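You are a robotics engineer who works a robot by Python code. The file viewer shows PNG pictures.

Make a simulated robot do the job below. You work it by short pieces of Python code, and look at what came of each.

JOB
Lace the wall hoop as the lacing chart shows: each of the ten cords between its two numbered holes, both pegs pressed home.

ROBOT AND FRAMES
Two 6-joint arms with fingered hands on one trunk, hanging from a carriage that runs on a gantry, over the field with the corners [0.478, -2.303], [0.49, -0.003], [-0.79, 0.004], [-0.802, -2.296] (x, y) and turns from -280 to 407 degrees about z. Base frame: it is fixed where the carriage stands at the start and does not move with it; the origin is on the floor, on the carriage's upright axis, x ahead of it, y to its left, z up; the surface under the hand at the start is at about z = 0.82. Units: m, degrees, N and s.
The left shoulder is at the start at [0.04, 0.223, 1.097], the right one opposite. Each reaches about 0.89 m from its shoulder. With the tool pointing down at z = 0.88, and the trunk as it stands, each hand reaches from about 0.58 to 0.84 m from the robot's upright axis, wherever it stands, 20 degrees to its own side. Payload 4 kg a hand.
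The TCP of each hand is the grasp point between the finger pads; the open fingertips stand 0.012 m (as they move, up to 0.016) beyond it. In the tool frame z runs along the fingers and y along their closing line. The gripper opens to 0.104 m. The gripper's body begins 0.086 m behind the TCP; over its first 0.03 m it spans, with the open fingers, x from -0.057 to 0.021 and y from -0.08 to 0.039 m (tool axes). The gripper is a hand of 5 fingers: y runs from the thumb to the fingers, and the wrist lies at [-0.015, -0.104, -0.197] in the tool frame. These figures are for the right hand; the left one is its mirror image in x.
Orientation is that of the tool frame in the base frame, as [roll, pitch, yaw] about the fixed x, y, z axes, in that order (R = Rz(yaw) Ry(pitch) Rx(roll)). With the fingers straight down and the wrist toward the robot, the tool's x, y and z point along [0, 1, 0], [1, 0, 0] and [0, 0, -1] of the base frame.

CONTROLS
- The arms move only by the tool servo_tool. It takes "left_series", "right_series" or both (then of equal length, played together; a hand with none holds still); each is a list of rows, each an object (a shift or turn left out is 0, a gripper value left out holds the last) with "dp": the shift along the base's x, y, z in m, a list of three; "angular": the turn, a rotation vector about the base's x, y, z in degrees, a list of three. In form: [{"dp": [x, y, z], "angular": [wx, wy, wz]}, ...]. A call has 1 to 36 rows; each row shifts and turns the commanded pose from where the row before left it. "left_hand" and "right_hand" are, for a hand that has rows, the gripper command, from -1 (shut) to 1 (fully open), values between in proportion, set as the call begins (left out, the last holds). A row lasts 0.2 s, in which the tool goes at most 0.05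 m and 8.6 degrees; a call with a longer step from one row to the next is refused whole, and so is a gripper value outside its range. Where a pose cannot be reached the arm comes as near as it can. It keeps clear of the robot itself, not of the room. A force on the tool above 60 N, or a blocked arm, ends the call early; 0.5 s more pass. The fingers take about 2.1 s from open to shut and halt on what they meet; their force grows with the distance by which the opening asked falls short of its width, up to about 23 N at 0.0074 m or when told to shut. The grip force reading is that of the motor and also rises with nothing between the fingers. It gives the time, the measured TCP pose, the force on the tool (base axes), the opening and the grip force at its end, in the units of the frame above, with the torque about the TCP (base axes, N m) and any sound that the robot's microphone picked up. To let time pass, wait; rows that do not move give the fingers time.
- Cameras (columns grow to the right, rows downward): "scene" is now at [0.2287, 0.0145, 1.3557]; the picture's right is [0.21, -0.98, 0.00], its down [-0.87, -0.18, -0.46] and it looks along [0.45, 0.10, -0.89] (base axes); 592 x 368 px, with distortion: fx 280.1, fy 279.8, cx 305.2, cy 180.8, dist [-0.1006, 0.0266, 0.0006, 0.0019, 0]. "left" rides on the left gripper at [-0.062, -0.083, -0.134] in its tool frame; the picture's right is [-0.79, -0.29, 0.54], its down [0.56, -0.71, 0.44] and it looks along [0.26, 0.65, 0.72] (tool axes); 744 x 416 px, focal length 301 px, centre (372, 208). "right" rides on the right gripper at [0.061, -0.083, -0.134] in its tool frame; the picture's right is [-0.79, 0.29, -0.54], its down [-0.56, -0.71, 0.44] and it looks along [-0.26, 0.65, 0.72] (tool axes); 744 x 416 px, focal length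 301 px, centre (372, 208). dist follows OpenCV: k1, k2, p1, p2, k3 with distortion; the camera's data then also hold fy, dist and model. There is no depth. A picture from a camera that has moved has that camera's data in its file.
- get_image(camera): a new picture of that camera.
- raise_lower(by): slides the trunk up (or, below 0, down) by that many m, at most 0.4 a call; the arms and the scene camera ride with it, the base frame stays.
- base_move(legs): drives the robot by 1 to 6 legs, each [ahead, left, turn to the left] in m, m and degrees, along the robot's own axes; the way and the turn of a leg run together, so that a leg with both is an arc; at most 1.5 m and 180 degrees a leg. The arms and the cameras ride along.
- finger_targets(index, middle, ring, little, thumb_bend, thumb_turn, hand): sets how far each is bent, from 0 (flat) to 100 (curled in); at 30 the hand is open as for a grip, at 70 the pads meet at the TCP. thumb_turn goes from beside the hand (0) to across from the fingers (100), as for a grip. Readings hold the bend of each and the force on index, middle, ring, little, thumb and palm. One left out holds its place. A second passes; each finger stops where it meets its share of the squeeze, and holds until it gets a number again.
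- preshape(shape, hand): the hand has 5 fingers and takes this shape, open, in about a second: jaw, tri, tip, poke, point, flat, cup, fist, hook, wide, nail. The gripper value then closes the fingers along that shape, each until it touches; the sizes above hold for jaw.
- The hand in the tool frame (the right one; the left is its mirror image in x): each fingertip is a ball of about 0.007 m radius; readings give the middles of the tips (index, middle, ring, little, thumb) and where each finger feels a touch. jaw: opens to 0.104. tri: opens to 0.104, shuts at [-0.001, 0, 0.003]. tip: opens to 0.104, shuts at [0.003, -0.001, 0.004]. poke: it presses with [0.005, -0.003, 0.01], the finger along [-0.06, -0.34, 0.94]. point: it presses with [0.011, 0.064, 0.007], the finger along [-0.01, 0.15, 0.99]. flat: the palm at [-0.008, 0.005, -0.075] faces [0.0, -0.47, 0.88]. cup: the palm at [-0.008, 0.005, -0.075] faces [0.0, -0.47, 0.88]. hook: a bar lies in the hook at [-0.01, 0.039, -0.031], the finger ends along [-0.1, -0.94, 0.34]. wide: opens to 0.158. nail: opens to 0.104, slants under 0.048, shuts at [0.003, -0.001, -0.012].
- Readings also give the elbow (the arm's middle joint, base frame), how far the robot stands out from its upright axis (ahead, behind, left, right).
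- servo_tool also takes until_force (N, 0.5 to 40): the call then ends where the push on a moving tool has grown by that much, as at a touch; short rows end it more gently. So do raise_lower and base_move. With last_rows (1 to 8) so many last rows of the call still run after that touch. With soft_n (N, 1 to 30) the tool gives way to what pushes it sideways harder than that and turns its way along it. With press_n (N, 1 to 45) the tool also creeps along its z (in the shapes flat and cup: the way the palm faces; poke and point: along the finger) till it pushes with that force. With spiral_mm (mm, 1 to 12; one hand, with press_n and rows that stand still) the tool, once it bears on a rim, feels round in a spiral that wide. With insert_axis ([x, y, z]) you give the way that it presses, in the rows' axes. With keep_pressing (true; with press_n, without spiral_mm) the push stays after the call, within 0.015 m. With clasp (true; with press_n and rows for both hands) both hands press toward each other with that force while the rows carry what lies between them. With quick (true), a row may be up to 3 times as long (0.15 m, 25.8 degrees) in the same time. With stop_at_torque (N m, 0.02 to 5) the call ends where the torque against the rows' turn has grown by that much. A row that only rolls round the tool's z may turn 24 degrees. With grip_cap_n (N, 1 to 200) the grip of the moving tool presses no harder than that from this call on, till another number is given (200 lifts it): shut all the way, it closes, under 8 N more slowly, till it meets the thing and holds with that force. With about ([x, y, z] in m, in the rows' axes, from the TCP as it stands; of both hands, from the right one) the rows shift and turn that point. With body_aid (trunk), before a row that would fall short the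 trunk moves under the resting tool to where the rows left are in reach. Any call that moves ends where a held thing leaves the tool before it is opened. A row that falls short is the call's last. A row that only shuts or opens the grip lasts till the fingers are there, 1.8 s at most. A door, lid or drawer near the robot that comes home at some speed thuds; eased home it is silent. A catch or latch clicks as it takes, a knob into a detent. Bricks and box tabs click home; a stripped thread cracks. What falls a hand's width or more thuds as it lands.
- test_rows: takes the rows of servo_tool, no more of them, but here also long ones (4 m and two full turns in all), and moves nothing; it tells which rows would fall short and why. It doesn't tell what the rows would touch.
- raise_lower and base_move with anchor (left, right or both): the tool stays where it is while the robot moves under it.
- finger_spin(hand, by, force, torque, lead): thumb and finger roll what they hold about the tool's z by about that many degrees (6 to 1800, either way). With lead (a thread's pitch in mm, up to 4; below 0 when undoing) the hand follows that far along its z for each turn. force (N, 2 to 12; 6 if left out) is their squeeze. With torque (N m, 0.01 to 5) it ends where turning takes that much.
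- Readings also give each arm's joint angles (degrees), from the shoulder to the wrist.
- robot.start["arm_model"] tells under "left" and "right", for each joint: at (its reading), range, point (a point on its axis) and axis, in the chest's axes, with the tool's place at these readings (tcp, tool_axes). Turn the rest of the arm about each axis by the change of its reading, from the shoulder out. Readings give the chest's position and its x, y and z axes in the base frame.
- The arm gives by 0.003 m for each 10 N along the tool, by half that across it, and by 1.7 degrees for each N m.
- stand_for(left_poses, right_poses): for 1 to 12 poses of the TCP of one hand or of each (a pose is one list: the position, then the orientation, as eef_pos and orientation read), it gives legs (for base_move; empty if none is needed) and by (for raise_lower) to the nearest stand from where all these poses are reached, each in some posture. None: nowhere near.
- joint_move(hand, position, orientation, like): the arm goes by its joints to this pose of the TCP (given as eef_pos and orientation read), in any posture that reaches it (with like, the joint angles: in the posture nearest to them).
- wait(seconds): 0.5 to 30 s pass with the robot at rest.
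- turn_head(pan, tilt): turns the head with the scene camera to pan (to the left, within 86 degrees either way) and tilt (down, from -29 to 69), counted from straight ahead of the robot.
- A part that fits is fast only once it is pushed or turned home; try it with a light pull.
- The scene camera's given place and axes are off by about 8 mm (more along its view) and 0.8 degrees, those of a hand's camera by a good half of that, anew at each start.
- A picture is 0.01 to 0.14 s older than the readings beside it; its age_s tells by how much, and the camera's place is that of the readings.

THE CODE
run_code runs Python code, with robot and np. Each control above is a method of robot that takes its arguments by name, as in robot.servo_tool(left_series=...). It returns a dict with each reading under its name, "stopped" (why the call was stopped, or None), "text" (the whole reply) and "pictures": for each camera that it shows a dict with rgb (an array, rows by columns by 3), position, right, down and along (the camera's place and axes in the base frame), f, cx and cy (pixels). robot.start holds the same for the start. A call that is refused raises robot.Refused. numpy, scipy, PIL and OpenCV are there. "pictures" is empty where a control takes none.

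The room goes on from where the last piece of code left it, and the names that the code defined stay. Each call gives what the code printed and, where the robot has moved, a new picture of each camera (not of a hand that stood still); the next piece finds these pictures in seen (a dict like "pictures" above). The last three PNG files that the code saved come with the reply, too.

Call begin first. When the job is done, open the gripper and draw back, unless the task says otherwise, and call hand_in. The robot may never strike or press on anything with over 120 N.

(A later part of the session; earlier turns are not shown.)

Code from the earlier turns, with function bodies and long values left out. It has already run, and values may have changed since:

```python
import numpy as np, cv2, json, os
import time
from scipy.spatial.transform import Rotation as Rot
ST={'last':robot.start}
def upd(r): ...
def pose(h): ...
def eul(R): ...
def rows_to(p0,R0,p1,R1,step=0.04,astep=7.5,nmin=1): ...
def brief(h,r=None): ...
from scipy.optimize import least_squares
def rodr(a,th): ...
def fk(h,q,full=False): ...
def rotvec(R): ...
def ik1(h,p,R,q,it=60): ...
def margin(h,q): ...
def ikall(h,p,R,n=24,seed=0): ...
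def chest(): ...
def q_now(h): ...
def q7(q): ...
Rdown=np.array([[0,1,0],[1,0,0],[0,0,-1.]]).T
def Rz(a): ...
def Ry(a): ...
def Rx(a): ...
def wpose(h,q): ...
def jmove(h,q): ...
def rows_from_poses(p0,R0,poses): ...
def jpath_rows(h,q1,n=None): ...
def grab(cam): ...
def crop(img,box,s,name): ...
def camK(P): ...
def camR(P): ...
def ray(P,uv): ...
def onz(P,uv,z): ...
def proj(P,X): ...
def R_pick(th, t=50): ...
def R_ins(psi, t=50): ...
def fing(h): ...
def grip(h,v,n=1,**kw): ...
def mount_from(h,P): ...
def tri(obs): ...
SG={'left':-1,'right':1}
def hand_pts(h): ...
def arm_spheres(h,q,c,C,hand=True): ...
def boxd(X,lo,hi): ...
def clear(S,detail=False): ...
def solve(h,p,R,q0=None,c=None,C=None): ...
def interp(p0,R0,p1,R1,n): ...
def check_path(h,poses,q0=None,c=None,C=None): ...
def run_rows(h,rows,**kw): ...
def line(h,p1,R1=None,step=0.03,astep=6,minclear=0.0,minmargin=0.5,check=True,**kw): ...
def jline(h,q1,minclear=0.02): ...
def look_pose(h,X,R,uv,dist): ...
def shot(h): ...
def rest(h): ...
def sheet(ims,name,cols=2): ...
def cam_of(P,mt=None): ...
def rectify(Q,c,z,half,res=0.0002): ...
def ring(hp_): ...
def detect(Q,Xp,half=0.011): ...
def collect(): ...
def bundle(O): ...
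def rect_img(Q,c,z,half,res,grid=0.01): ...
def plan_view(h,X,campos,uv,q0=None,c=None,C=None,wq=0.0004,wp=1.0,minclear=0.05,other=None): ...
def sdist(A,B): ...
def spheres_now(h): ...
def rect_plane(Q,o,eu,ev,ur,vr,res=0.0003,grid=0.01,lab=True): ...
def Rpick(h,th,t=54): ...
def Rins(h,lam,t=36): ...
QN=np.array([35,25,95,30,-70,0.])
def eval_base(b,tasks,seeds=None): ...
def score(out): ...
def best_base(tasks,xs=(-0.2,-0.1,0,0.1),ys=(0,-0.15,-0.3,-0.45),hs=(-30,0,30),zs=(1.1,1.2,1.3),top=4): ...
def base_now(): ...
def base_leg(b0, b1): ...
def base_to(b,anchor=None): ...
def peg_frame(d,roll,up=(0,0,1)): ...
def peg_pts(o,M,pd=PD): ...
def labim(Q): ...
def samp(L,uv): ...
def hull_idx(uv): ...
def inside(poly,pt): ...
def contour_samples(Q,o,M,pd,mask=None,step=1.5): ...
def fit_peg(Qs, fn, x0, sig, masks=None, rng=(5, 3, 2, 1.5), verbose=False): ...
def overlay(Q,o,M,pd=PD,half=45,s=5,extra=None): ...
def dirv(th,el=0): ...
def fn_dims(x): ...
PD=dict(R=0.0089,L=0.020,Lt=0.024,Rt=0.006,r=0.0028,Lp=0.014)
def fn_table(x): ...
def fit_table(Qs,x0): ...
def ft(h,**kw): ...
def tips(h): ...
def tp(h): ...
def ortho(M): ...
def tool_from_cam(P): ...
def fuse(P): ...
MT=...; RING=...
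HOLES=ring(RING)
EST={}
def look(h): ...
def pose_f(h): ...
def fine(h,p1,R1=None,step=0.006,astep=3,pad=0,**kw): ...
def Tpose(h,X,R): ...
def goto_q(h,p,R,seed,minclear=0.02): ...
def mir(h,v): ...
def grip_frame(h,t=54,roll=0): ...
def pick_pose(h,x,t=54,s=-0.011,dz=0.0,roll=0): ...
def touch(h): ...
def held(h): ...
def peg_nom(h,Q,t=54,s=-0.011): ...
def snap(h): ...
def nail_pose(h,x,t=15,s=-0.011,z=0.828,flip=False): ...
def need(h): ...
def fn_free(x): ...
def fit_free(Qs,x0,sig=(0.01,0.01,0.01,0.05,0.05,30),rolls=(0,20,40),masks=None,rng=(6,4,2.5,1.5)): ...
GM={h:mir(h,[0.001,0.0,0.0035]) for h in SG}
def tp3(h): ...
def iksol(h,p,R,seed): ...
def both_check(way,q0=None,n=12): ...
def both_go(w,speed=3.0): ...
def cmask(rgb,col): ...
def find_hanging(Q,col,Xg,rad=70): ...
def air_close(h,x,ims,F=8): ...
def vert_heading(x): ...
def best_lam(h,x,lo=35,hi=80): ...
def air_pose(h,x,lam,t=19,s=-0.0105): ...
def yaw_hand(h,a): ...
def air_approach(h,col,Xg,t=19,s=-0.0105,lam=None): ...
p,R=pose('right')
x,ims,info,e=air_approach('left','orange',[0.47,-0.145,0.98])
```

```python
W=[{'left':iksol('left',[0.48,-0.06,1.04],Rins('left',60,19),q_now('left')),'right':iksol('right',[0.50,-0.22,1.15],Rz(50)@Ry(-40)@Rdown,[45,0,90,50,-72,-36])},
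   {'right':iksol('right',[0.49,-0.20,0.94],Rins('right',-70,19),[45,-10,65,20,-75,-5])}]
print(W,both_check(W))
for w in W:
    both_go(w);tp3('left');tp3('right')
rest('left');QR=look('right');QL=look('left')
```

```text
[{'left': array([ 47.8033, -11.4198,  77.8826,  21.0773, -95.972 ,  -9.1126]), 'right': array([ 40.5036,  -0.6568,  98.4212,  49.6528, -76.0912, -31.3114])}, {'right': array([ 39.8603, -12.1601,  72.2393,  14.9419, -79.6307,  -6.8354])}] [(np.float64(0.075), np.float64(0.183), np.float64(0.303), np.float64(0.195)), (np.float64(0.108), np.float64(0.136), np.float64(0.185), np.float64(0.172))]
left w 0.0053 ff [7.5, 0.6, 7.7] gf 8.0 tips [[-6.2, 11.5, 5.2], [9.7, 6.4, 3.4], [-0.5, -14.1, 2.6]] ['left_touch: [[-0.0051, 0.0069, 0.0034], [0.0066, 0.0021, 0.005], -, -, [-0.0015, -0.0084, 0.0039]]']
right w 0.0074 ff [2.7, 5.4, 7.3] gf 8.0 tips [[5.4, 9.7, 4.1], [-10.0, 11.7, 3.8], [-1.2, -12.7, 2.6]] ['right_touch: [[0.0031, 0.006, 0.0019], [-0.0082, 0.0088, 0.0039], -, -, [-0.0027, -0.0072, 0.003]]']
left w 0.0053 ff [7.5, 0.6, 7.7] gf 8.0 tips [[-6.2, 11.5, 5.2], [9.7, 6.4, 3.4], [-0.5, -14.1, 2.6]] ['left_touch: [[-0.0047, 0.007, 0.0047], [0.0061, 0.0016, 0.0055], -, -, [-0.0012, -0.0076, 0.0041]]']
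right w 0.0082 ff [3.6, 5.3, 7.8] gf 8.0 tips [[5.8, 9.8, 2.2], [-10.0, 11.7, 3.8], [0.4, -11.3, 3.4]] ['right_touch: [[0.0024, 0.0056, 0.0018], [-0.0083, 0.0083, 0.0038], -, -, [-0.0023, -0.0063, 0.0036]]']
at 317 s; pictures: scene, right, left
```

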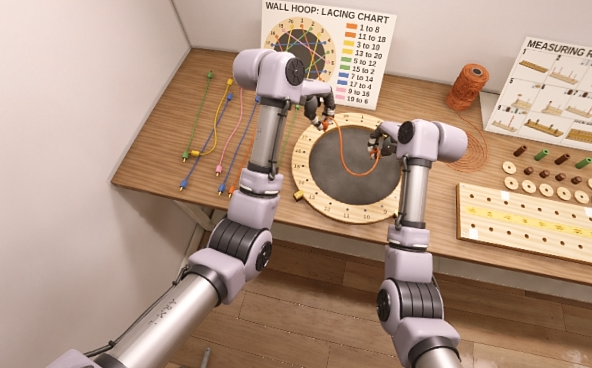

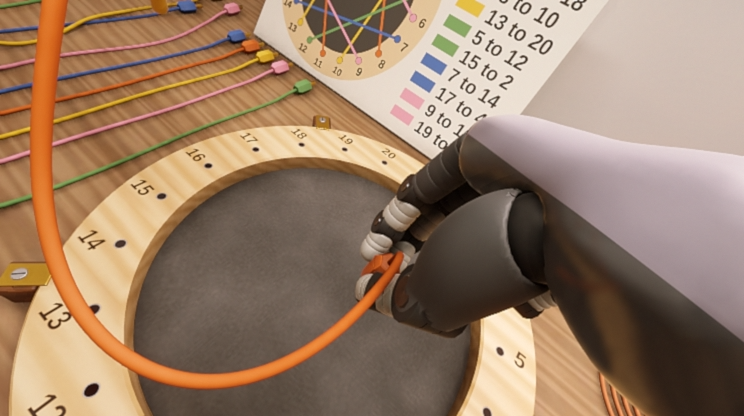

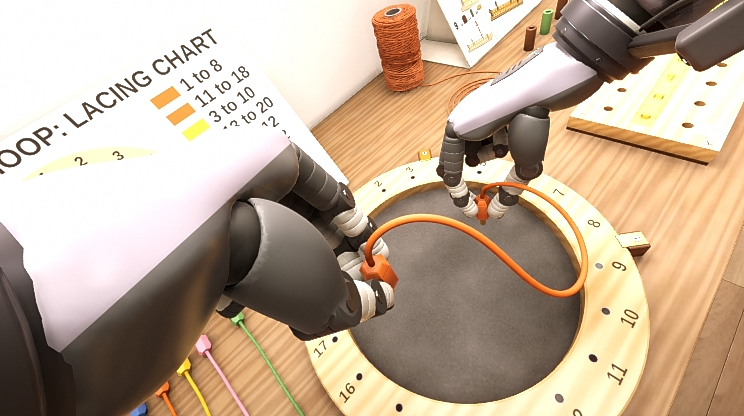

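```python
OT={'left':'right','right':'left'}
def pix(h,u,v): return (u,v) if h=='left' else (744-u,v)
def cross_way(h,X,lam=60,uv=(590,70),dist=0.16,pit=-20):
    # h shows its peg at X; the other hand looks
    o=OT[h];R=Rins(h,-SG[h]*lam,19);p=np.array(X)-R@GM[h]
    Ro=Rz(SG[o]*45)@Ry(pit)@Rdown;po=look_pose(o,X,Ro,pix(o,*uv),dist)
    return {h:iksol(h,p,R,[45,-8,75,25,-85,-10]),o:iksol(o,po,Ro,[35,0,90,35,-80,-25])},po,po+Ro@MT[o][0]-X
for h,X in(('right',[0.49,-0.21,1.05]),('left',[0.49,-0.05,1.05])):
    w,po,d=cross_way(h,X);print(w,po,d,both_check([w]))
```

```text
{'right': array([ 50.5095,  -9.5276,  75.6499,  23.0647, -96.3828,  -8.924 ]), 'left': array([ 55.1268, -13.8095,  53.7174,  25.6403, -62.8949, -38.9173])} [ 0.5844 -0.1157  1.0203] [-0.0395  0.1378  0.0711] [(np.float64(0.065), np.float64(0.145), np.float64(0.161), np.float64(0.138))]
{'left': array([ 50.5241,  -9.795 ,  75.5589,  22.7987, -96.2547,  -8.8736]), 'right': array([ 54.8692, -13.7055,  55.8137,  25.3605, -64.6393, -38.1583])} [ 0.5823 -0.1453  1.029 ] [-0.0394 -0.137   0.0727] [(np.float64(0.071), np.float64(0.144), np.float64(0.166), np.float64(0.135))]
at 317 s; pictures: none, as the robot has not moved
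```

```python
w,po,d=cross_way('left',[0.48,-0.03,1.06],uv=(600,60),dist=0.19,pit=-15);print(po,d,both_check([w]))
both_go(w);rest('left');CL=(look('left'),look('right'));tp3('left');tp3('right')
w,po,d=cross_way('right',[0.48,-0.23,1.06],uv=(600,60),dist=0.19,pit=-15);print(po,d,both_check([w]))
both_go(w);rest('left');CR=(look('right'),look('left'));tp3('left');tp3('right')
def peg_tool(h,x):
    # x: peg middle (s=-0.011) in the tool, two slopes of the axis, roll
    d=np.array([x[3],x[4],1.]);d/=np.linalg.norm(d);return np.array(x[:3])+d*0.011,peg_frame(d,x[5],up=(1,0,0))
def peg_world(Q,h,x):
    o,M=peg_tool(h,x);return Q['tp']+Q['tR']@o,Q['tR']@M,PD
def x_nom(h): return np.r_[GM[h],-SG[h]*np.tan(np.radians(19)),0,0]
sheet([overlay(Qo,*peg_world(Qs,h,x_nom(h)),half=50,s=4) for h,(Qs,Qc) in(('left',CL),('right',CR)) for Qo in(Qs,Qc)],'a.png',4)
```

```text
[ 0.5685 -0.1537  1.0526] [-0.0371 -0.1593  0.0967] [(np.float64(0.088), np.float64(0.146), np.float64(0.168), np.float64(0.153))]
left w 0.006 ff [6.8, 0.9, 7.3] gf 8.4 tips [[-6.2, 11.5, 5.2], [10.5, 6.0, 1.7], [0.1, -14.1, 2.8]] ['left_touch: [[-0.0044, 0.0063, 0.0041], [0.0072, 0.002, 0.0036], -, -, [-0.0013, -0.0081, 0.0039]]']
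right w 0.0082 ff [3.6, 5.3, 7.7] gf 8.0 tips [[5.8, 9.8, 2.2], [-10.0, 11.7, 3.8], [0.4, -11.3, 3.4]] ['right_touch: [[0.0033, 0.0061, 0.0016], [-0.0077, 0.007, 0.0044], -, -, [-0.001, -0.006, 0.0023]]']
[ 0.57   -0.1066  1.0435] [-0.0373  0.1604  0.0948] [(np.float64(0.064), np.float64(0.224), np.float64(0.154), np.float64(0.154))]
left w 0.0052 ff [6.9, 0.7, 7.2] gf 7.9 tips [[-6.2, 11.5, 5.2], [10.4, 5.8, 3.1], [0.1, -14.1, 2.8]] ['left_touch: [[-0.005, 0.0065, 0.0045], [0.0054, 0.0024, 0.0037], -, -, [-0.0006, -0.0078, 0.0034]]']
right w 0.0083 ff [3.4, 5.3, 7.7] gf 8.2 tips [[5.8, 9.8, 2.2], [-10.0, 11.7, 3.8], [0.4, -11.3, 3.4]] ['right_touch: [[0.0018, 0.0062, 0.0017], [-0.0079, 0.0081, 0.0039], -, -, [-0.0022, -0.0061, 0.0033]]']
at 323 s; pictures: scene, right, left, a.png
```

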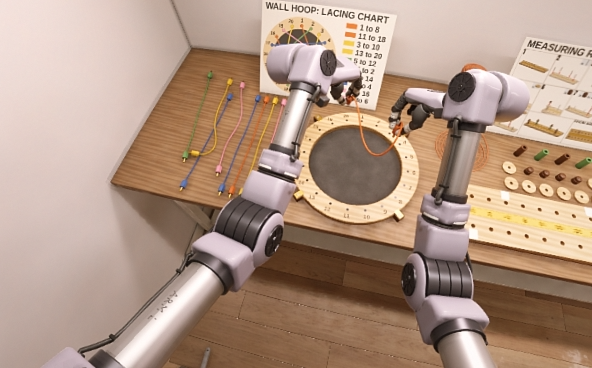

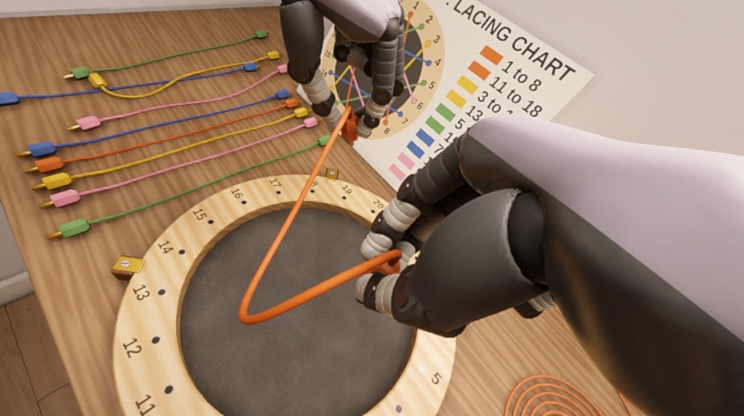

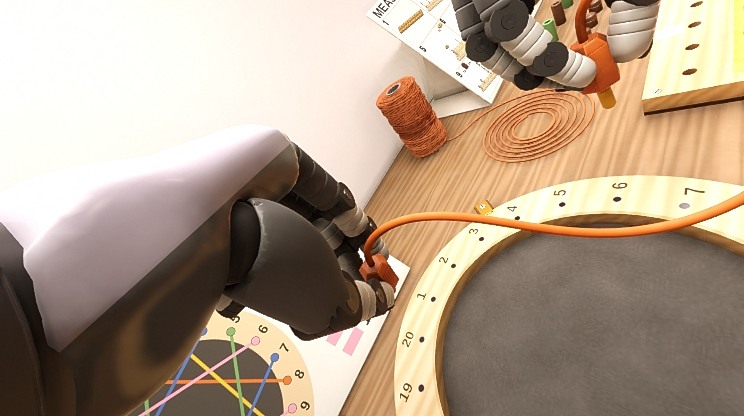

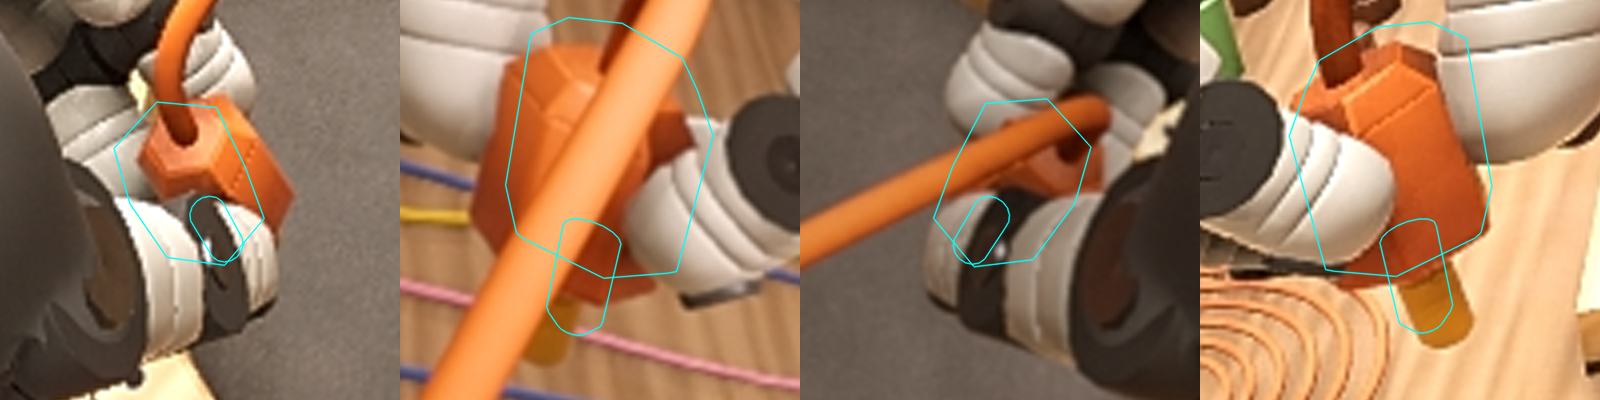

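```python
import re
def touches(h,r=None):
    r=r or ST['last'];L=[l for l in r['text'].split('\n') if l.startswith(h+'_touch')]
    if not L: return np.zeros((0,3))
    return np.array([[float(a) for a in m] for m in re.findall(r'\[(-?[\d.]+), (-?[\d.]+), (-?[\d.]+)\]',L[0])])
def cmask2(rgb,col):
    hsv=cv2.cvtColor(cv2.GaussianBlur(rgb.astype(np.float32)/255,(0,0),0.5),cv2.COLOR_RGB2HSV);H_,S_,V_=hsv[...,0],hsv[...,1],hsv[...,2]
    m={'orange':(((H_<23)|(H_>355))&(S_>0.5))|((H_<30)&(S_>0.62)),'yellow':((H_>33)&(H_<66)&(S_>0.62))|((H_>47)&(H_<66)&(S_>0.42)),'green':(H_>62)&(H_<150)&(S_>0.18),
       'blue':(H_>195)&(H_<275)&(S_>0.15),'pink':((H_>300)|(H_<8))&(S_>0.17)}[col]
    return (m&(V_>0.08)).astype(np.float32)
def hex_sd(Xl):
    an=np.radians(30+60*np.arange(6));n=np.c_[np.cos(an),np.sin(an)];ap=PD['R']*0.866
    lat=(Xl[:,:2]@n.T).max(1);k=(PD['R']-PD['Rt'])*0.866/(PD['Lt']-PD['L'])
    return np.max([lat-ap,Xl[:,2],-Xl[:,2]-PD['Lt'],(lat-ap+k*(-Xl[:,2]-PD['L']))/np.hypot(1,k)],axis=0)
def inner_samples(Q,o,M,step=2.0):
    B,_=peg_pts(o,M);cen=B.mean(0);u=proj(Q,B);out=[]
    def vis(idx):
        P_=B[idx];n=np.cross(P_[1]-P_[0],P_[2]-P_[1]);n/=np.linalg.norm(n)
        if n@(P_.mean(0)-cen)<0:n=-n
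        v=Q['position']-P_.mean(0);return n@v/np.linalg.norm(v)>0.15
    side=[vis([6+k,6+(k+1)%6,12+(k+1)%6]) for k in range(6)];tap=[vis([12+k,12+(k+1)%6,18+(k+1)%6]) for k in range(6)];top=vis([18,19,20])
    E=[(6+k,12+k) for k in range(6) if side[k] and side[k-1]]+[(12+k,18+k) for k in range(6) if tap[k] and tap[k-1]]+[(12+k,12+(k+1)%6) for k in range(6) if side[k] and tap[k]]+[(18+k,18+(k+1)%6) for k in range(6) if top and tap[k]]
    for i,j in E:
        e=u[j]-u[i];l=np.linalg.norm(e)
        if l<3: continue
        n=np.array([e[1],-e[0]])/l;m=max(1,int(l/step))
        for t in (np.arange(m)+0.5)/m:
            x=u[i]+e*t;out.append((0,i,j,t,x[0],x[1],n[0],n[1]))
    return np.array(out).reshape(-1,8)
def edge_targets(Q,o,M,col,rg):
    if Q.get('cmc')!=col: Q['cm']=cmask2(Q['rgb'],col);Q['cmc']=col
    S1=contour_samples(Q,o,M,PD).reshape(-1,8);S2=inner_samples(Q,o,M) if rg<=3 else np.zeros((0,8));S=np.r_[S1,S2]
    if len(S)==0: return None
    inn=np.arange(len(S))>=len(S1);pin=S[:,0]==1
    ts=np.arange(-rg-1.5,rg+1.51,0.25);pts=S[:,None,4:6]+ts[None,:,None]*S[:,None,6:8]
    prof=samp(labim(Q),pts);cm=samp(Q['cm'],pts)
    g=np.linalg.norm(prof[:,9:-3]-prof[:,3:-9],axis=2);tt=ts[6:-6];ci,co=cm[:,:-12],cm[:,12:]
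    ch=np.hypot(prof[...,1],prof[...,2]);chi,cho=ch[:,:-12],ch[:,12:]
    ok=np.where(inn[:,None],ci*co*2.5,np.where(pin[:,None],(prof[:,:-12,2]>12)*(prof[:,:-12,2]>0.9*prof[:,:-12,1])*1.0,ci*(1-0.7*co)))
    gg=np.clip(g*ok,0,25)+0.1*g*ok
    j=(gg*np.exp(-0.5*(tt/(1.3*rg))**2)).argmax(1);gm=gg[np.arange(len(S)),j]
    w=np.clip(gm/12,0,1)*np.where(inn,0.6,1)*(np.abs(tt[j])<rg-0.1)
    return S,S[:,4:6]+tt[j][:,None]*S[:,6:8],w
def fit_inhand(h,Qs,col,T,x0,x1=None,rng=(9,6,4,3,2,1.5),sig=(0.003,0.003,0.003,0.2,0.2,30)):
    # Qs[0]: own view (gives the tool pose); others: views of other cameras, each with a small free offset
    n=len(Qs)-1;x0=np.r_[x0,np.zeros(3*n)];x=x0.copy() if x1 is None else np.r_[x1,np.zeros(3*n)][:len(x0)];sig=np.r_[sig,[0.0006]*3*n]
    def W(x,k):
        o,M,_=peg_world(Qs[0],h,x);return (o+x[3+3*k:6+3*k] if k else o),M
    for rg in rng:
        TT=[edge_targets(Q,*W(x,k),col,rg) for k,Q in enumerate(Qs)]
        def res(x):
            out=[]
            for k,(Q,t) in enumerate(zip(Qs,TT)):
                if t is None: continue
                S,tg,w=t;B,Pn=peg_pts(*W(x,k));u=proj(Q,np.r_[B,Pn]);off=(S[:,0]*len(B)).astype(int)
                pt=u[S[:,1].astype(int)+off]*(1-S[:,3:4])+u[S[:,2].astype(int)+off]*S[:,3:4]
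                e=((pt-tg)*S[:,6:8]).sum(1);c=max(0.6,rg/3)
                out.append(w*np.sign(e)*np.sqrt(np.log1p((e/c)**2))*c/0.8)
            o,M=peg_tool(h,x)
            return np.r_[np.concatenate(out),hex_sd((T-o)@M)/0.001 if len(T) else [],(x-x0)/sig]
        s=least_squares(res,x,x_scale=sig,max_nfev=8);x=s.x
    sc=[]
    for k,Q in enumerate(Qs):
        t=edge_targets(Q,*W(x,k),col,1.5)
        sc.append(0 if t is None else float((t[2]*np.exp(-0.5*(np.linalg.norm(t[1]-t[0][:,4:6],axis=1)/0.5)**2)).sum()))
    return x,np.round(sc,1),np.linalg.inv(s.jac.T@s.jac)
def inhand(h,Qs,col,T,starts=None,name=None):
    x0=x_nom(h);best=[];rs=np.random.RandomState(0)
    if starts is None:
        starts=[x0+np.r_[0,0,0.002,0,0,rl]+(np.r_[rs.randn(3)*0.0015,rs.randn(2)*0.12,0] if k else 0) for k in range(4) for rl in(0,20,40)]
    for x1 in starts:
        xx=x0.copy();xx[5]=x1[5]
        x,sc,cov=fit_inhand(h,Qs,col,T,xx,x1);best.append((sc.sum()-2*np.sum((x[6:]/0.001)**2),x,sc,cov))
    best.sort(key=lambda a:-a[0]);_,x,sc,cov=best[0]
    o,M=peg_tool(h,x);tip=o+M[:,2]*PD['Lp']
    print(h,'mid',(x[:3]*1000).round(1),'tilt',np.degrees(np.arctan(x[3:5])).round(1),'roll',round(x[5]%60),'off',(x[6:]*1000).round(1),'score',sc,'tip',(tip*1000).round(1),'next',[round(b[0]) for b in best[:4]],'touch',(hex_sd((T-o)@M)*1000).round(1) if len(T) else '')
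    ims=[]
    for k,Q in enumerate(Qs):
        o,M,_=peg_world(Qs[0],h,x);ims.append(overlay(Q,o+(x[3+3*k:6+3*k] if k else 0),M,half=50,s=4))
    return x[:6],ims
t0=time.time()
PEG={}
PEG['left'],i1=inhand('left',CL,'orange',touches('left'));PEG['right'],i2=inhand('right',CR,'orange',touches('right'))
sheet(i1+i2,'a.png',4);print(time.time()-t0)
```

```text
left mid [-2.2  0.2  5.8] tilt [12.9 -1.9] roll 47 off [-0.4 -0.2 -0.3] score [49.8 91. ] tip [ 3.3 -0.6 30.1] next [140, 139, 139, 139] touch [-1.1 -0.4  0.7]
right mid [-4.2  0.7  5.5] tilt [-8.1 -4.5] roll 48 off [-0.  -0.2  0.1] score [26.5 90. ] tip [-7.7 -1.3 30.2] next [116, 116, 116, 116] touch [-0.3  0.5 -0.6]
15.337890863418579
at 323 s; pictures: a.png
```

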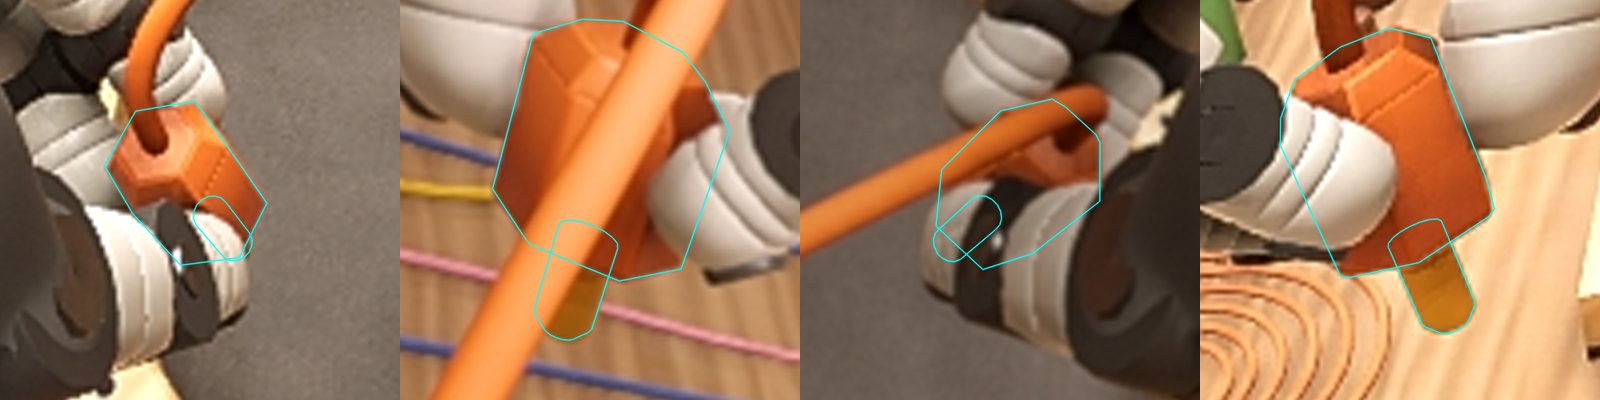

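```python
HZ=RING[2]
def ins_pose(h,k,psi,dz=0.0,peg=None):
    # pin tip dz above the mouth of hole k; psi: heading of the tool's y
    o,M=peg_tool(h,PEG[h] if peg is None else peg);d=M[:,2];y=np.array([0,1.,0]);y=y-d*(y@d);y/=np.linalg.norm(y)
    Y=dirv(psi);D=np.array([0,0,-1.]);R=np.array([Y,D,np.cross(Y,D)]).T@np.array([y,d,np.cross(y,d)])
    return HOLES[k-1]+[0,0,dz]-R@(o+d*PD['Lp']),R
def best_psi(h,k,b,psis=None):
    psis=np.arange(-45,61,15)*SG[h] if psis is None else psis
    L=[(score(eval_base(b,[(h,)+ins_pose(h,k,ps,-0.005)])),ps) for ps in psis];return max(L)
def plan_pair(kl,kr,xs=(-0.2,-0.1,0.0),ys=(-0.05,-0.12,-0.2,-0.28),hs=(-15,0,15),z=1.295):
    L=[]
    for x in xs:
        for y in ys:
            for hd in hs:
                b=(x,y,hd,z);a=best_psi('left',kl,b);c_=best_psi('right',kr,b);L.append((min(a[0],c_[0])-abs(hd)*0.1,b,a,c_))
    L.sort(key=lambda a:-a[0]);return L
t0=time.time()
for kl,kr in((1,8),(18,11),(10,3),(20,13),(13,20),(12,5),(15,2),(14,7),(17,4),(16,9),(19,6)):
    L=plan_pair(kl,kr);print(kl,kr,[(round(s),b[:3],int(a[1]),int(c_[1])) for s,b,a,c_ in L[:2]])
print(time.time()-t0)
```

```text
1 8 [(11, (0.0, -0.05, -15), -60, 45), (9, (0.0, -0.2, 0), -45, 60)]
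18 11 [(9, (0.0, -0.05, 0), -60, 60), (6, (-0.1, -0.05, 0), -15, 60)]
10 3 [(2, (0.0, -0.28, 0), -60, 60), (-3, (0.0, -0.2, -15), -60, 45)]
20 13 [(-11, (0.0, -0.05, 0), -45, 60), (-11, (0.0, -0.12, 15), -15, 60)]
13 20 [(7, (0.0, -0.28, 15), -30, 60), (0, (0.0, -0.12, 0), -60, 60)]
12 5 [(12, (-0.1, -0.28, 0), -30, 60), (12, (-0.1, -0.2, 0), -60, 60)]
15 2 [(15, (0.0, -0.28, 15), -30, 60), (14, (0.0, -0.12, 0), -45, 60)]
14 7 [(20, (-0.2, -0.2, 0), -60, 60), (18, (-0.1, -0.2, 0), -30, 60)]
17 4 [(19, (-0.1, -0.12, 0), -45, 30), (18, (0.0, -0.12, 0), -60, 60)]
16 9 [(17, (-0.1, -0.12, 0), -60, 45), (15, (-0.2, -0.12, 0), -15, 60)]
19 6 [(19, (0.0, -0.05, -15), -60, 45), (18, (0.0, -0.2, 0), -45, 60)]
36.779250144958496
at 323 s; pictures: none, as the robot has not moved
```

```python
def ik_at(b,h,p,R,seed=None):
    c=np.array([b[0],b[1],b[3]]);q,e=ik1(h,Rz(b[2]).T@(np.array(p)-c),Rz(b[2]).T@R,QN if seed is None else seed)
    if e>1e-3 or margin(h,q)<1: raise Exception('no ik %s %s %s'%(h,q,e))
    return q
def look_h(h,verbose=True):
    # tool pose refined on the hoop's holes in the hand's own picture
    P=fuse(shot(h));Q=cam_of(P);uv=proj(Q,HOLES);ob=[]
    for k in range(20):
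        if 12<uv[k,0]<732 and 10<uv[k,1]<406:
            d=detect(Q,HOLES[k],0.008)
            if d and np.linalg.norm(d[0]-uv[k])<4: ob.append((k,d[0]))
    if len(ob)>=4:
        K=[o[0] for o in ob];U=np.array([o[1] for o in ob])
        def app(x):
            P2=dict(P);P2['tp']=P['tp']+x[:3];P2['tR']=Rot.from_rotvec(x[3:]).as_matrix()@P['tR'];return cam_of(P2)
        s=least_squares(lambda x:np.r_[(proj(app(x),HOLES[K])-U).ravel()/0.25,x/np.array([0.0005]*3+[0.002]*3)],np.zeros(6),loss='soft_l1',x_scale=0.001)
        Q=app(s.x)
        if verbose: print('pnp',len(ob),(s.x[:3]*1000).round(1),'rms',round(float(np.sqrt((s.fun[:-6]**2).mean())*0.25),2))
    EST[h]=(ST['last']['t'],Q['tp'],Q['tR']);return Q
def tip_err(h,k,Q):
    o,M,_=peg_world(Q,h,PEG[h]);return (o+M[:,2]*PD['Lp']-HOLES[k-1])*1000,np.degrees(M[:2,2])
b=(0.0,-0.2,0,1.295);KL,KR,PL,PR=1,8,-45,60
pl,Rl=ins_pose('left',KL,PL,0.09);pr,Rr=ins_pose('right',KR,PR,0.09);u=(pl-pr)/np.linalg.norm(pl-pr)
w={'left':ik_at(b,'left',pl-u*0.02,Rl),'right':ik_at(b,'right',pr+u*0.04,Rr)};print(w,both_check([w]))
both_go(w);need('left');need('right')
base_to(b);tp3('left');tp3('right')
pl,Rl=ins_pose('left',KL,PL,0.012);line('left',pl+[0,0,0.03],Rl,step=0.015);fine('left',pl,Rl,step=0.01,pad=2)
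QL=look_h('left');print(tip_err('left',KL,QL));QR=look_h('right');brief('left')
x,i1=inhand('left',[QL,QR],'orange',touches('left'),starts=[PEG['left']]);sheet(i1,'a.png',2)
```

```text
Traceback (most recent call last):
  File "code62", line 25, in <module>
    w={'left':ik_at(b,'left',pl-u*0.02,Rl),'right':ik_at(b,'right',pr+u*0.04,Rr)};print(w,both_check([w]))
                                                   ~~~~~^^^^^^^^^^^^^^^^^^^^^^^^
  File "code62", line 4, in ik_at
    if e>1e-3 or margin(h,q)<1: raise Exception('no ik %s %s %s'%(h,q,e))
                                ^^^^^^^^^^^^^^^^^^^^^^^^^^^^^^^^^^^^^^^^^
Exception: no ik right [  16.7197  -18.9885  118.1222   22.2949 -115.7243  -41.5204] 8.8380145028141e-06
at 323 s; pictures: none, as the robot has not moved
```

```python
def hold_q(h,k,ko,b,psi,dz=0.075,inw=0.04):
    u=HOLES[ko-1]-HOLES[k-1];u/=np.linalg.norm(u);L=[]
    for pit in(0,-15,-30):
        for dps in(0,15,-15):
            p,R=ins_pose(h,k,psi+dps,dz);g=p+R@GM[h]+u*inw;R=Rz(psi+dps)@Ry(pit)@Rz(-psi-dps)@R
            o=eval_base(b,[(h,g-R@GM[h],R)]);L.append((min(score(o),12)+pit*0.1-abs(dps)*0.05,o[0][0]))
    s,q=max(L,key=lambda a:a[0]);assert s>-1,(s,q);return q
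w={'left':ik_at(b,'left',*ins_pose('left',KL,PL,0.07)),'right':hold_q('right',KR,KL,b,PR)};print(w,both_check([w]))
both_go(w);need('left');need('right')
base_to(b);tp3('left');tp3('right')
pl,Rl=ins_pose('left',KL,PL,0.012);line('left',pl+[0,0,0.03],Rl,step=0.015);fine('left',pl,Rl,step=0.01,pad=2)
QL=look_h('left');print(tip_err('left',KL,QL));QR=look_h('right');brief('left')
x,i1=inhand('left',[QL,QR],'orange',touches('left'),starts=[PEG['left']]);sheet(i1,'a.png',2)
```

```text
{'left': array([ 50.714 , -12.2211,  54.5795,  24.0694, -80.4278, -31.7046]), 'right': array([  8.2139,  -7.227 , 121.6839,  44.7774, -98.8875, -39.0005])} [(np.float64(0.093), np.float64(0.143), np.float64(0.252), np.float64(0.252))]
[66.0, 70.0, 100.0, 100.0, 66.0, 100.0] (array([-0.0062,  0.0115,  0.0052]), array([ 0.0001, -0.0141,  0.0028])) w 0.0052 ff [6.8, 0.7, 0.0, 0.0, 7.2, 0.0] gf 8.1
Traceback (most recent call last):
  File "code63", line 10, in <module>
    both_go(w);need('left');need('right')
               ~~~~^^^^^^^^
  File "code43", line 3, in need
    if not held(h): tp(h);raise Exception(h+' lost the peg')
                          ^^^^^^^^^^^^^^^^^^^^^^^^^^^^^^^^^^
Exception: left lost the peg
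at 326 s; pictures: scene, right, left
```

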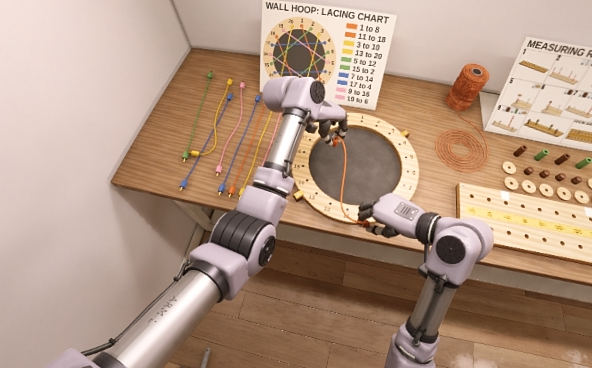

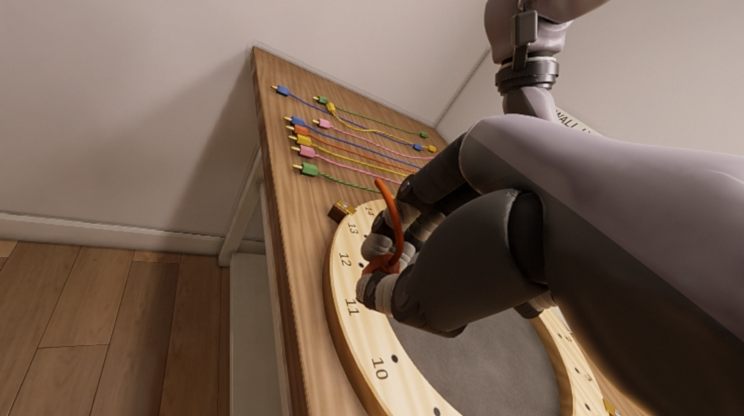

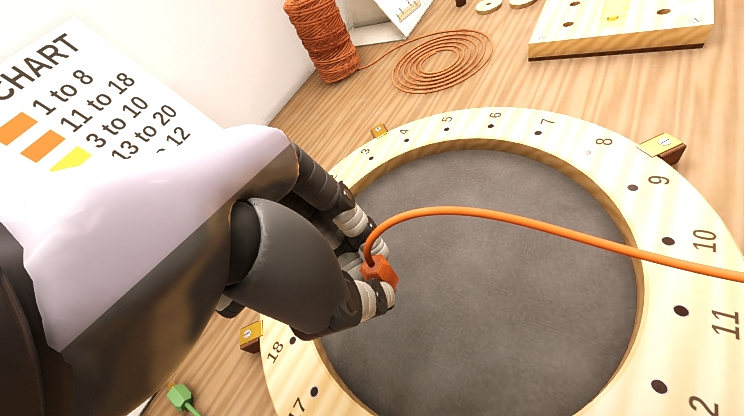

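```python
def held(h):
    r=ST['last'];ff=r[h+'_finger forces'];t=np.array(r[h+'_fingertips'])
    return ff[4]>0.8 and max(ff[0],ff[1])>0.8 and max(t[0,1],t[1,1] if ff[1]>0.8 else -1)-t[4,1]>0.017
need('left');need('right')
base_to(b);tp3('left');tp3('right')
pl,Rl=ins_pose('left',KL,PL,0.012);line('left',pl+[0,0,0.03],Rl,step=0.015);fine('left',pl,Rl,step=0.01,pad=2)
QL=look_h('left');print(tip_err('left',KL,QL));QR=look_h('right');brief('left')
x,i1=inhand('left',[QL],'orange',touches('left'),starts=[PEG['left']]);sheet(i1,'a.png',1)
```

```text
base [-0.0002 -0.199   0.0516  1.2949]
left w 0.0056 ff [6.6, 0.9, 7.1] gf 8.1 tips [[-5.8, 11.0, 3.6], [10.4, 5.8, 3.1], [0.9, -13.9, 3.1]] ['left_touch: [[-0.0049, 0.0071, 0.0043], [0.0064, 0.0021, 0.0034], -, -, [-0.0012, -0.0079, 0.0042]]']
right w 0.0083 ff [3.5, 5.1, 7.6] gf 7.7 tips [[5.8, 9.8, 2.2], [-10.0, 11.7, 3.8], [0.4, -11.3, 3.4]] ['right_touch: [[0.0033, 0.0068, 0.0019], [-0.0073, 0.0081, 0.0038], -, -, [-0.0012, -0.0059, 0.0029]]']
pnp 5 [-0.2 -0.  -0.2] rms 0.1
(array([-0.1041, -0.4317, 12.551 ]), array([0.0413, 0.1012]))
pnp 13 [-0.9  0.6  0.3] rms 0.05
left t 330.2 pos [0.675, -0.1623, 0.8863] ori [178.3, 12.8, 44.2] F [0.3, 0.7, -0.5] w 0.0056 gf 8.3 J [50.9, -11.6, 0.0, 44.0, 25.9, -71.4, -37.0] stop None
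left mid [-1.7  0.4  6.2] tilt [14.9 -1.7] roll 46 off [] score [55.5] tip [ 4.7 -0.3 30.3] next [56] touch [-1.2 -0.3 -0.2]
at 330 s; pictures: scene, right, left, a.png
```

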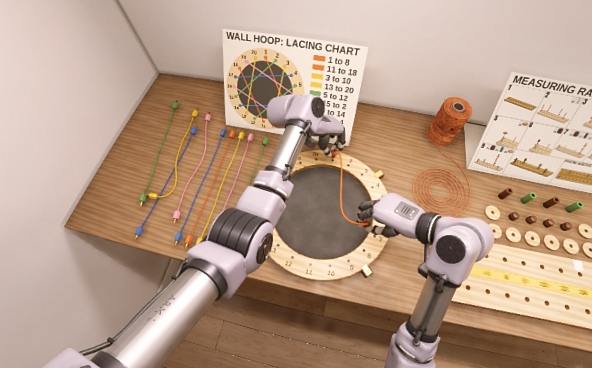

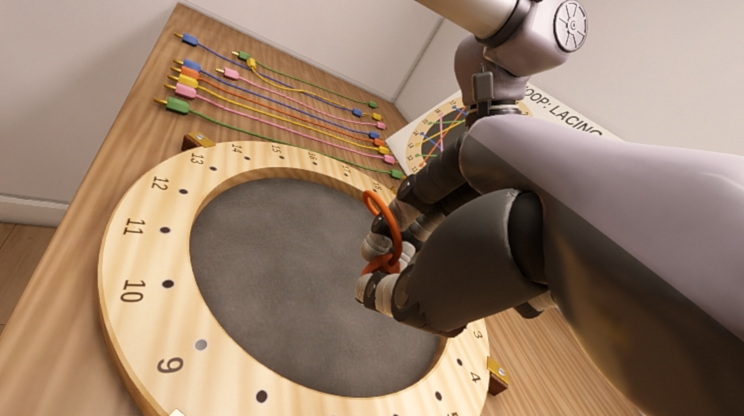

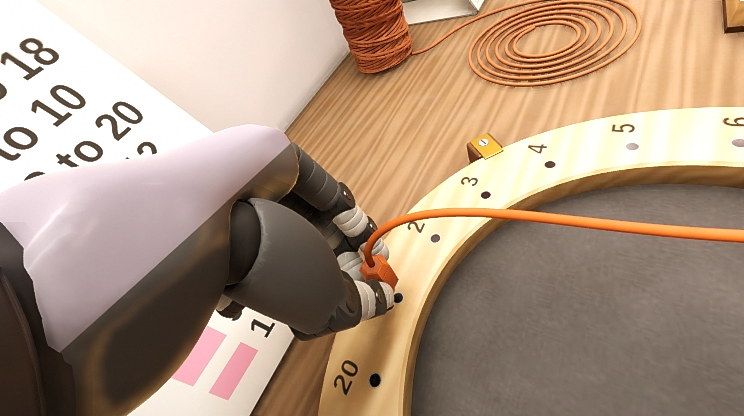

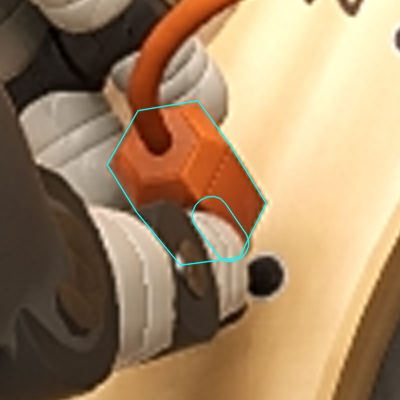

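```python
def sounds(r): return [l for l in r['text'].split('\n') if re.search('sound|click|thud|crack|heard|micro',l)]
def state(h,k,r=None):
    Q=look_h(h,False);e,tl=tip_err(h,k,Q);R_=ST['last']
    print('tip',e.round(1),'F',R_[h+'_contact_force'],'mean',r.get(h+'_mean force') if r else None,'ff',[R_[h+'_finger forces'][i] for i in(0,1,4)],sounds(r) if r else '');return Q,e
PEG['left']=(PEG['left']+x)/2
pl,Rl=ins_pose('left',KL,PL,0.004);fine('left',pl,Rl,step=0.004,pad=2);state('left',KL)
pl,Rl=ins_pose('left',KL,PL,-0.013)
r=fine('left',pl,Rl,step=0.001,until_force=2.0);Q,e=state('left',KL,r);tp3('left')
sheet([overlay(Q,*peg_world(Q,'left',PEG['left']),half=50,s=5,extra=[HOLES[KL-1]])],'a.png',1)
```

```text
tip [-0.1  1.   4.6] F [-0.2, 0.1, 0.8] mean None ff [6.6, 0.8, 7.0] 
STOPPED stopped in row 12 (left hand): the force on the tool changed by as much as was asked; the commanded pose now lies on the row's line, as far along as the tool got
tip [ 0.1 -0.1 -5.9] F [0.0, -0.7, -0.7] mean None ff [6.9, 0.7, 7.1] []
left w 0.0055 ff [6.9, 0.7, 7.1] gf 8.3 tips [[-5.8, 11.0, 3.6], [10.4, 5.8, 3.1], [0.0, -14.5, 3.1]] ['left_touch: [[-0.0052, 0.0065, 0.0039], [0.0054, 0.0022, 0.0039], -, -, [-0.0011, -0.0092, 0.0042]]']
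at 334 s; pictures: scene, left, a.png
```

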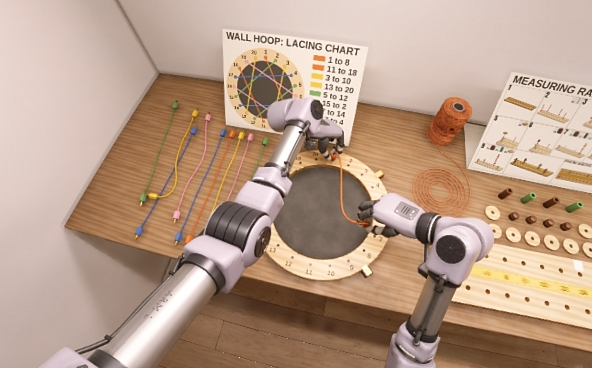

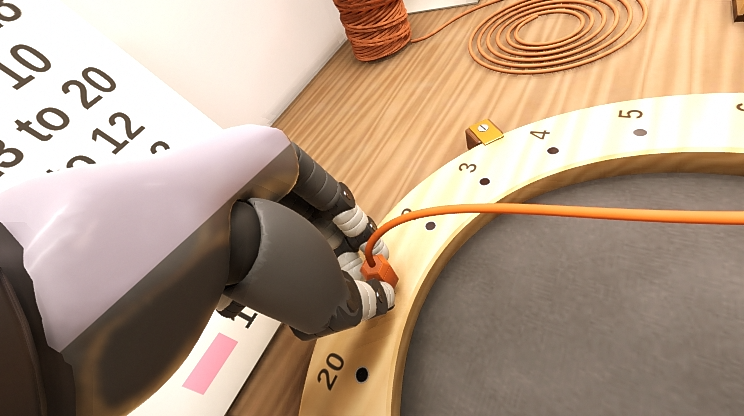

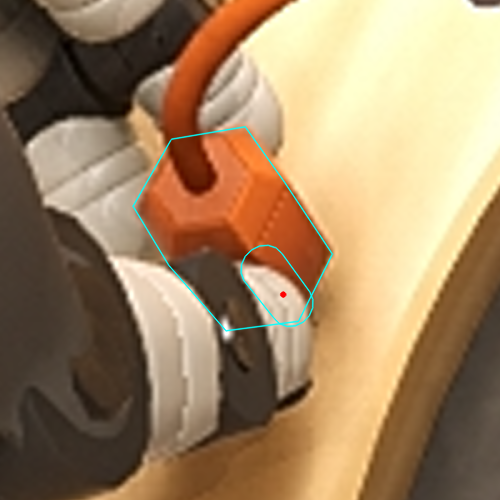

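```python
for k in range(5):
    r=upd(robot.servo_tool(left_series=[{'dp':[0,0,-0.001]}]*2+[{'dp':[0,0,0]}]*3));Q,e=state('left',KL,r)
    if r['left_mean force'][2]>5: break
tp3('left');print(r['text'].split('\n')[0:2],r['text'].split('\n')[-2:])
sheet([overlay(Q,*peg_world(Q,'left',PEG['left']),half=50,s=5,extra=[HOLES[KL-1]])],'a.png',1)
```

```text
tip [ 0.4 -0.1 -6.2] F [-0.5, -0.4, 2.6] mean [-0.31, 0.0, 1.5] ff [6.9, 0.6, 7.3] []
tip [ 0.4 -0.1 -8.7] F [0.9, -0.7, 1.2] mean [0.15, -0.19, 1.5] ff [6.9, 0.7, 7.2] []
tip [ 0.5 -0.1 -9.8] F [-0.7, -0.1, 4.7] mean [-0.17, 0.18, 3.63] ff [7.1, 1.0, 7.6] []
tip [  1.7   0.  -10.7] F [-1.1, 0.7, 4.3] mean [-0.67, 0.36, 4.68] ff [7.5, 0.4, 8.3] []
tip [  1.7  -0.  -11.7] F [-1.0, 0.4, 5.9] mean [-1.45, 0.01, 6.53] ff [7.5, 0.8, 8.7] []
left w 0.0053 ff [7.5, 0.8, 8.7] gf 8.0 tips [[-5.8, 11.0, 3.6], [10.4, 5.8, 3.1], [-0.2, -13.8, 2.9]] ['left_touch: [[-0.0053, 0.0062, 0.0047], [0.0065, 0.0008, 0.0043], -, -, [-0.0009, -0.0088, 0.0038]]']
['t: 340.1', 'left_eef_pos: [0.6762, -0.1625, 0.862]'] ['chest axes: [[1.0, 0.0009, 0.0003], [-0.0009, 1.0, 0.0], [-0.0003, 0.0, 1.0]]', 'head pan, tilt: [11.9, 62.6]']
at 340 s; pictures: scene, left, a.png
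```

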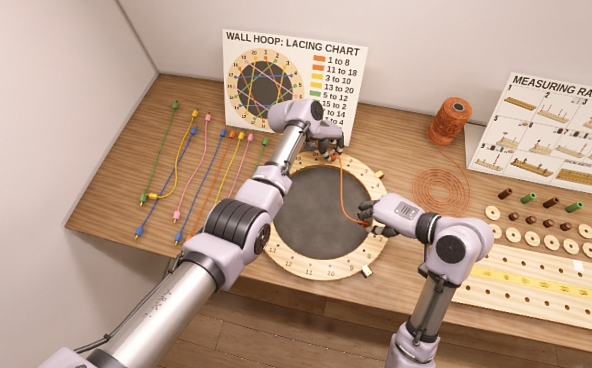

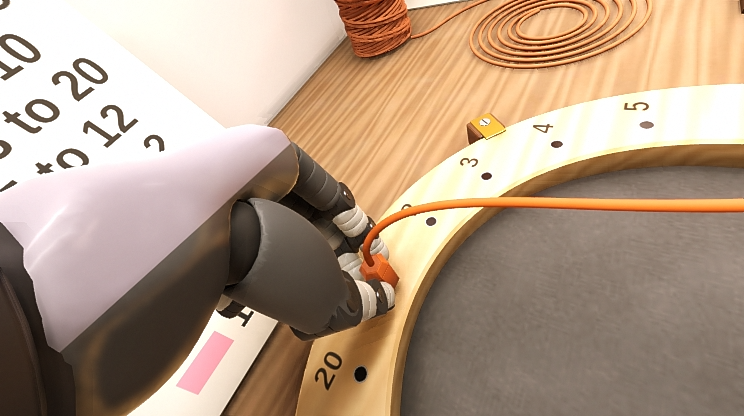

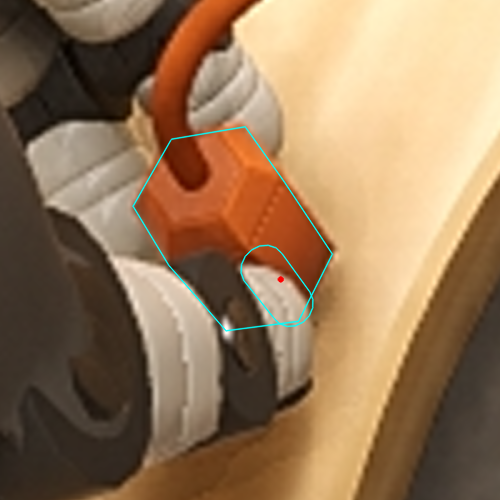

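```python
grip('left',-1,3,grip_cap_n=14);tp3('left')
for k in range(6):
    r=upd(robot.servo_tool(left_series=[{'dp':[-0.0002,0,-0.0015]}]+[{'dp':[0,0,0]}]*3));Q,e=state('left',KL,r)
    if r['left_mean force'][2]>13 or sounds(r): break
tp3('left');print([k for k in r.keys() if not k.startswith(('left','right'))])
sheet([overlay(Q,*peg_world(Q,'left',PEG['left']),half=50,s=5,extra=[HOLES[KL-1]])],'a.png',1)
```

```text
left w 0.0073 ff [10.6, 3.2, 13.8] gf 13.7 tips [[-5.8, 11.0, 3.6], [9.9, 6.5, 1.5], [1.0, -13.0, 2.8]] ['left_touch: [[-0.0052, 0.0066, 0.0036], [0.0053, 0.0022, 0.0073], -, -, [-0.0007, -0.0084, 0.0027]]']
tip [  1.6  -0.  -12.6] F [-2.0, 1.5, 9.7] mean [-2.0, 0.68, 8.17] ff [11.3, 3.0, 14.5] []
tip [  1.8  -0.1 -13.2] F [-2.8, 0.4, 10.9] mean [-2.08, 0.73, 9.99] ff [10.8, 2.4, 14.6] []
tip [  1.5  -0.1 -16. ] F [-1.2, 1.5, 6.1] mean [-0.75, 0.51, 6.23] ff [12.0, 2.7, 14.2] ['heard: snap']
left w 0.0071 ff [12.0, 2.7, 14.2] gf 13.4 tips [[-5.9, 9.9, 4.0], [10.4, 4.7, 2.1], [0.2, -13.3, 3.2]] ['left_touch: [[-0.0049, 0.0072, 0.0041], [0.0056, 0.0019, 0.0057], -, -, [-0.001, -0.0076, 0.0035]]', 'heard: snap']
['stopped', 'text', 't', 'trunk travel left (down, up)', 'robot x, y, heading', 'stands out', 'chest position', 'chest axes', 'head pan, tilt', 'heard', 'pictures']
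at 344 s; pictures: scene, left, a.png
```

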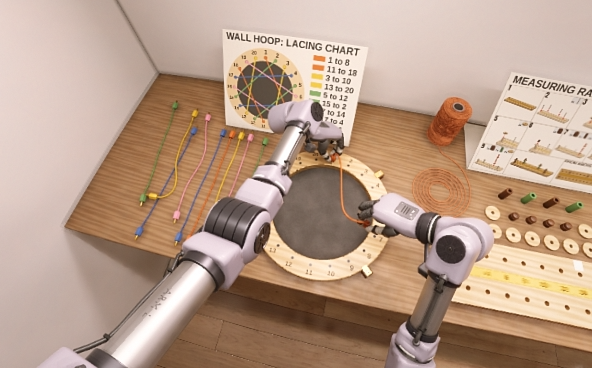

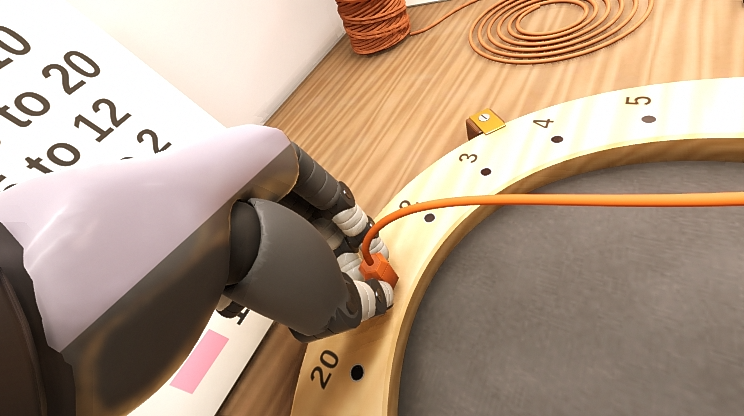

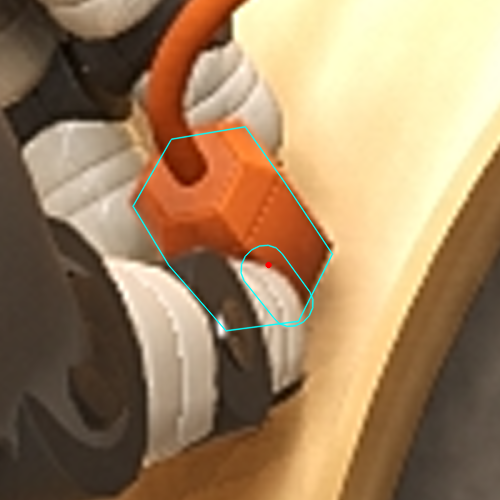

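```python
r=upd(robot.servo_tool(left_series=[{'dp':[0,0,0.001]}]*4+[{'dp':[0,0,0]}]*3));state('left',KL,r)
r=upd(robot.servo_tool(left_series=[{'dp':[0,0,0.001]}]*1+[{'dp':[0,0,0]}]*3));state('left',KL,r)
r=upd(robot.servo_tool(left_series=[{'dp':[0,0,-0.001]}]*1+[{'dp':[0,0,0]}]*2))
def release(h,psi,up=0.09,out=0.045):
    r=grip(h,-0.48,2,grip_cap_n=200);u=dirv(psi-SG[h]*90);p,R=pose(h)
    r=line(h,p+u*0.008+[0,0,0.03],step=0.008);s=sounds(r)
    r=line(h,p+u*out+[0,0,up],step=0.015);print('released',ST['last'][h+'_contact_force'],s,sounds(r))
release('left',PL,out=0.03);need('right')
Q=look_h('left');sheet([overlay(Q,HOLES[KL-1],peg_frame([0,0,-1],0),half=50,s=5)],'a.png',1)
```

```text
tip [  0.5  -0.1 -15.4] F [3.2, 0.1, 0.3] mean [2.32, -0.13, -0.39] ff [11.9, 4.0, 11.7] []
tip [  0.1  -0.1 -15.3] F [3.3, -0.3, -2.0] mean [2.96, -0.43, -1.81] ff [11.7, 4.6, 10.8] []
released [0.0, 0.4, -0.2] [] []
pnp 4 [ 0.2  0.1 -0.1] rms 0.04
at 351 s; pictures: scene, left, a.png
```

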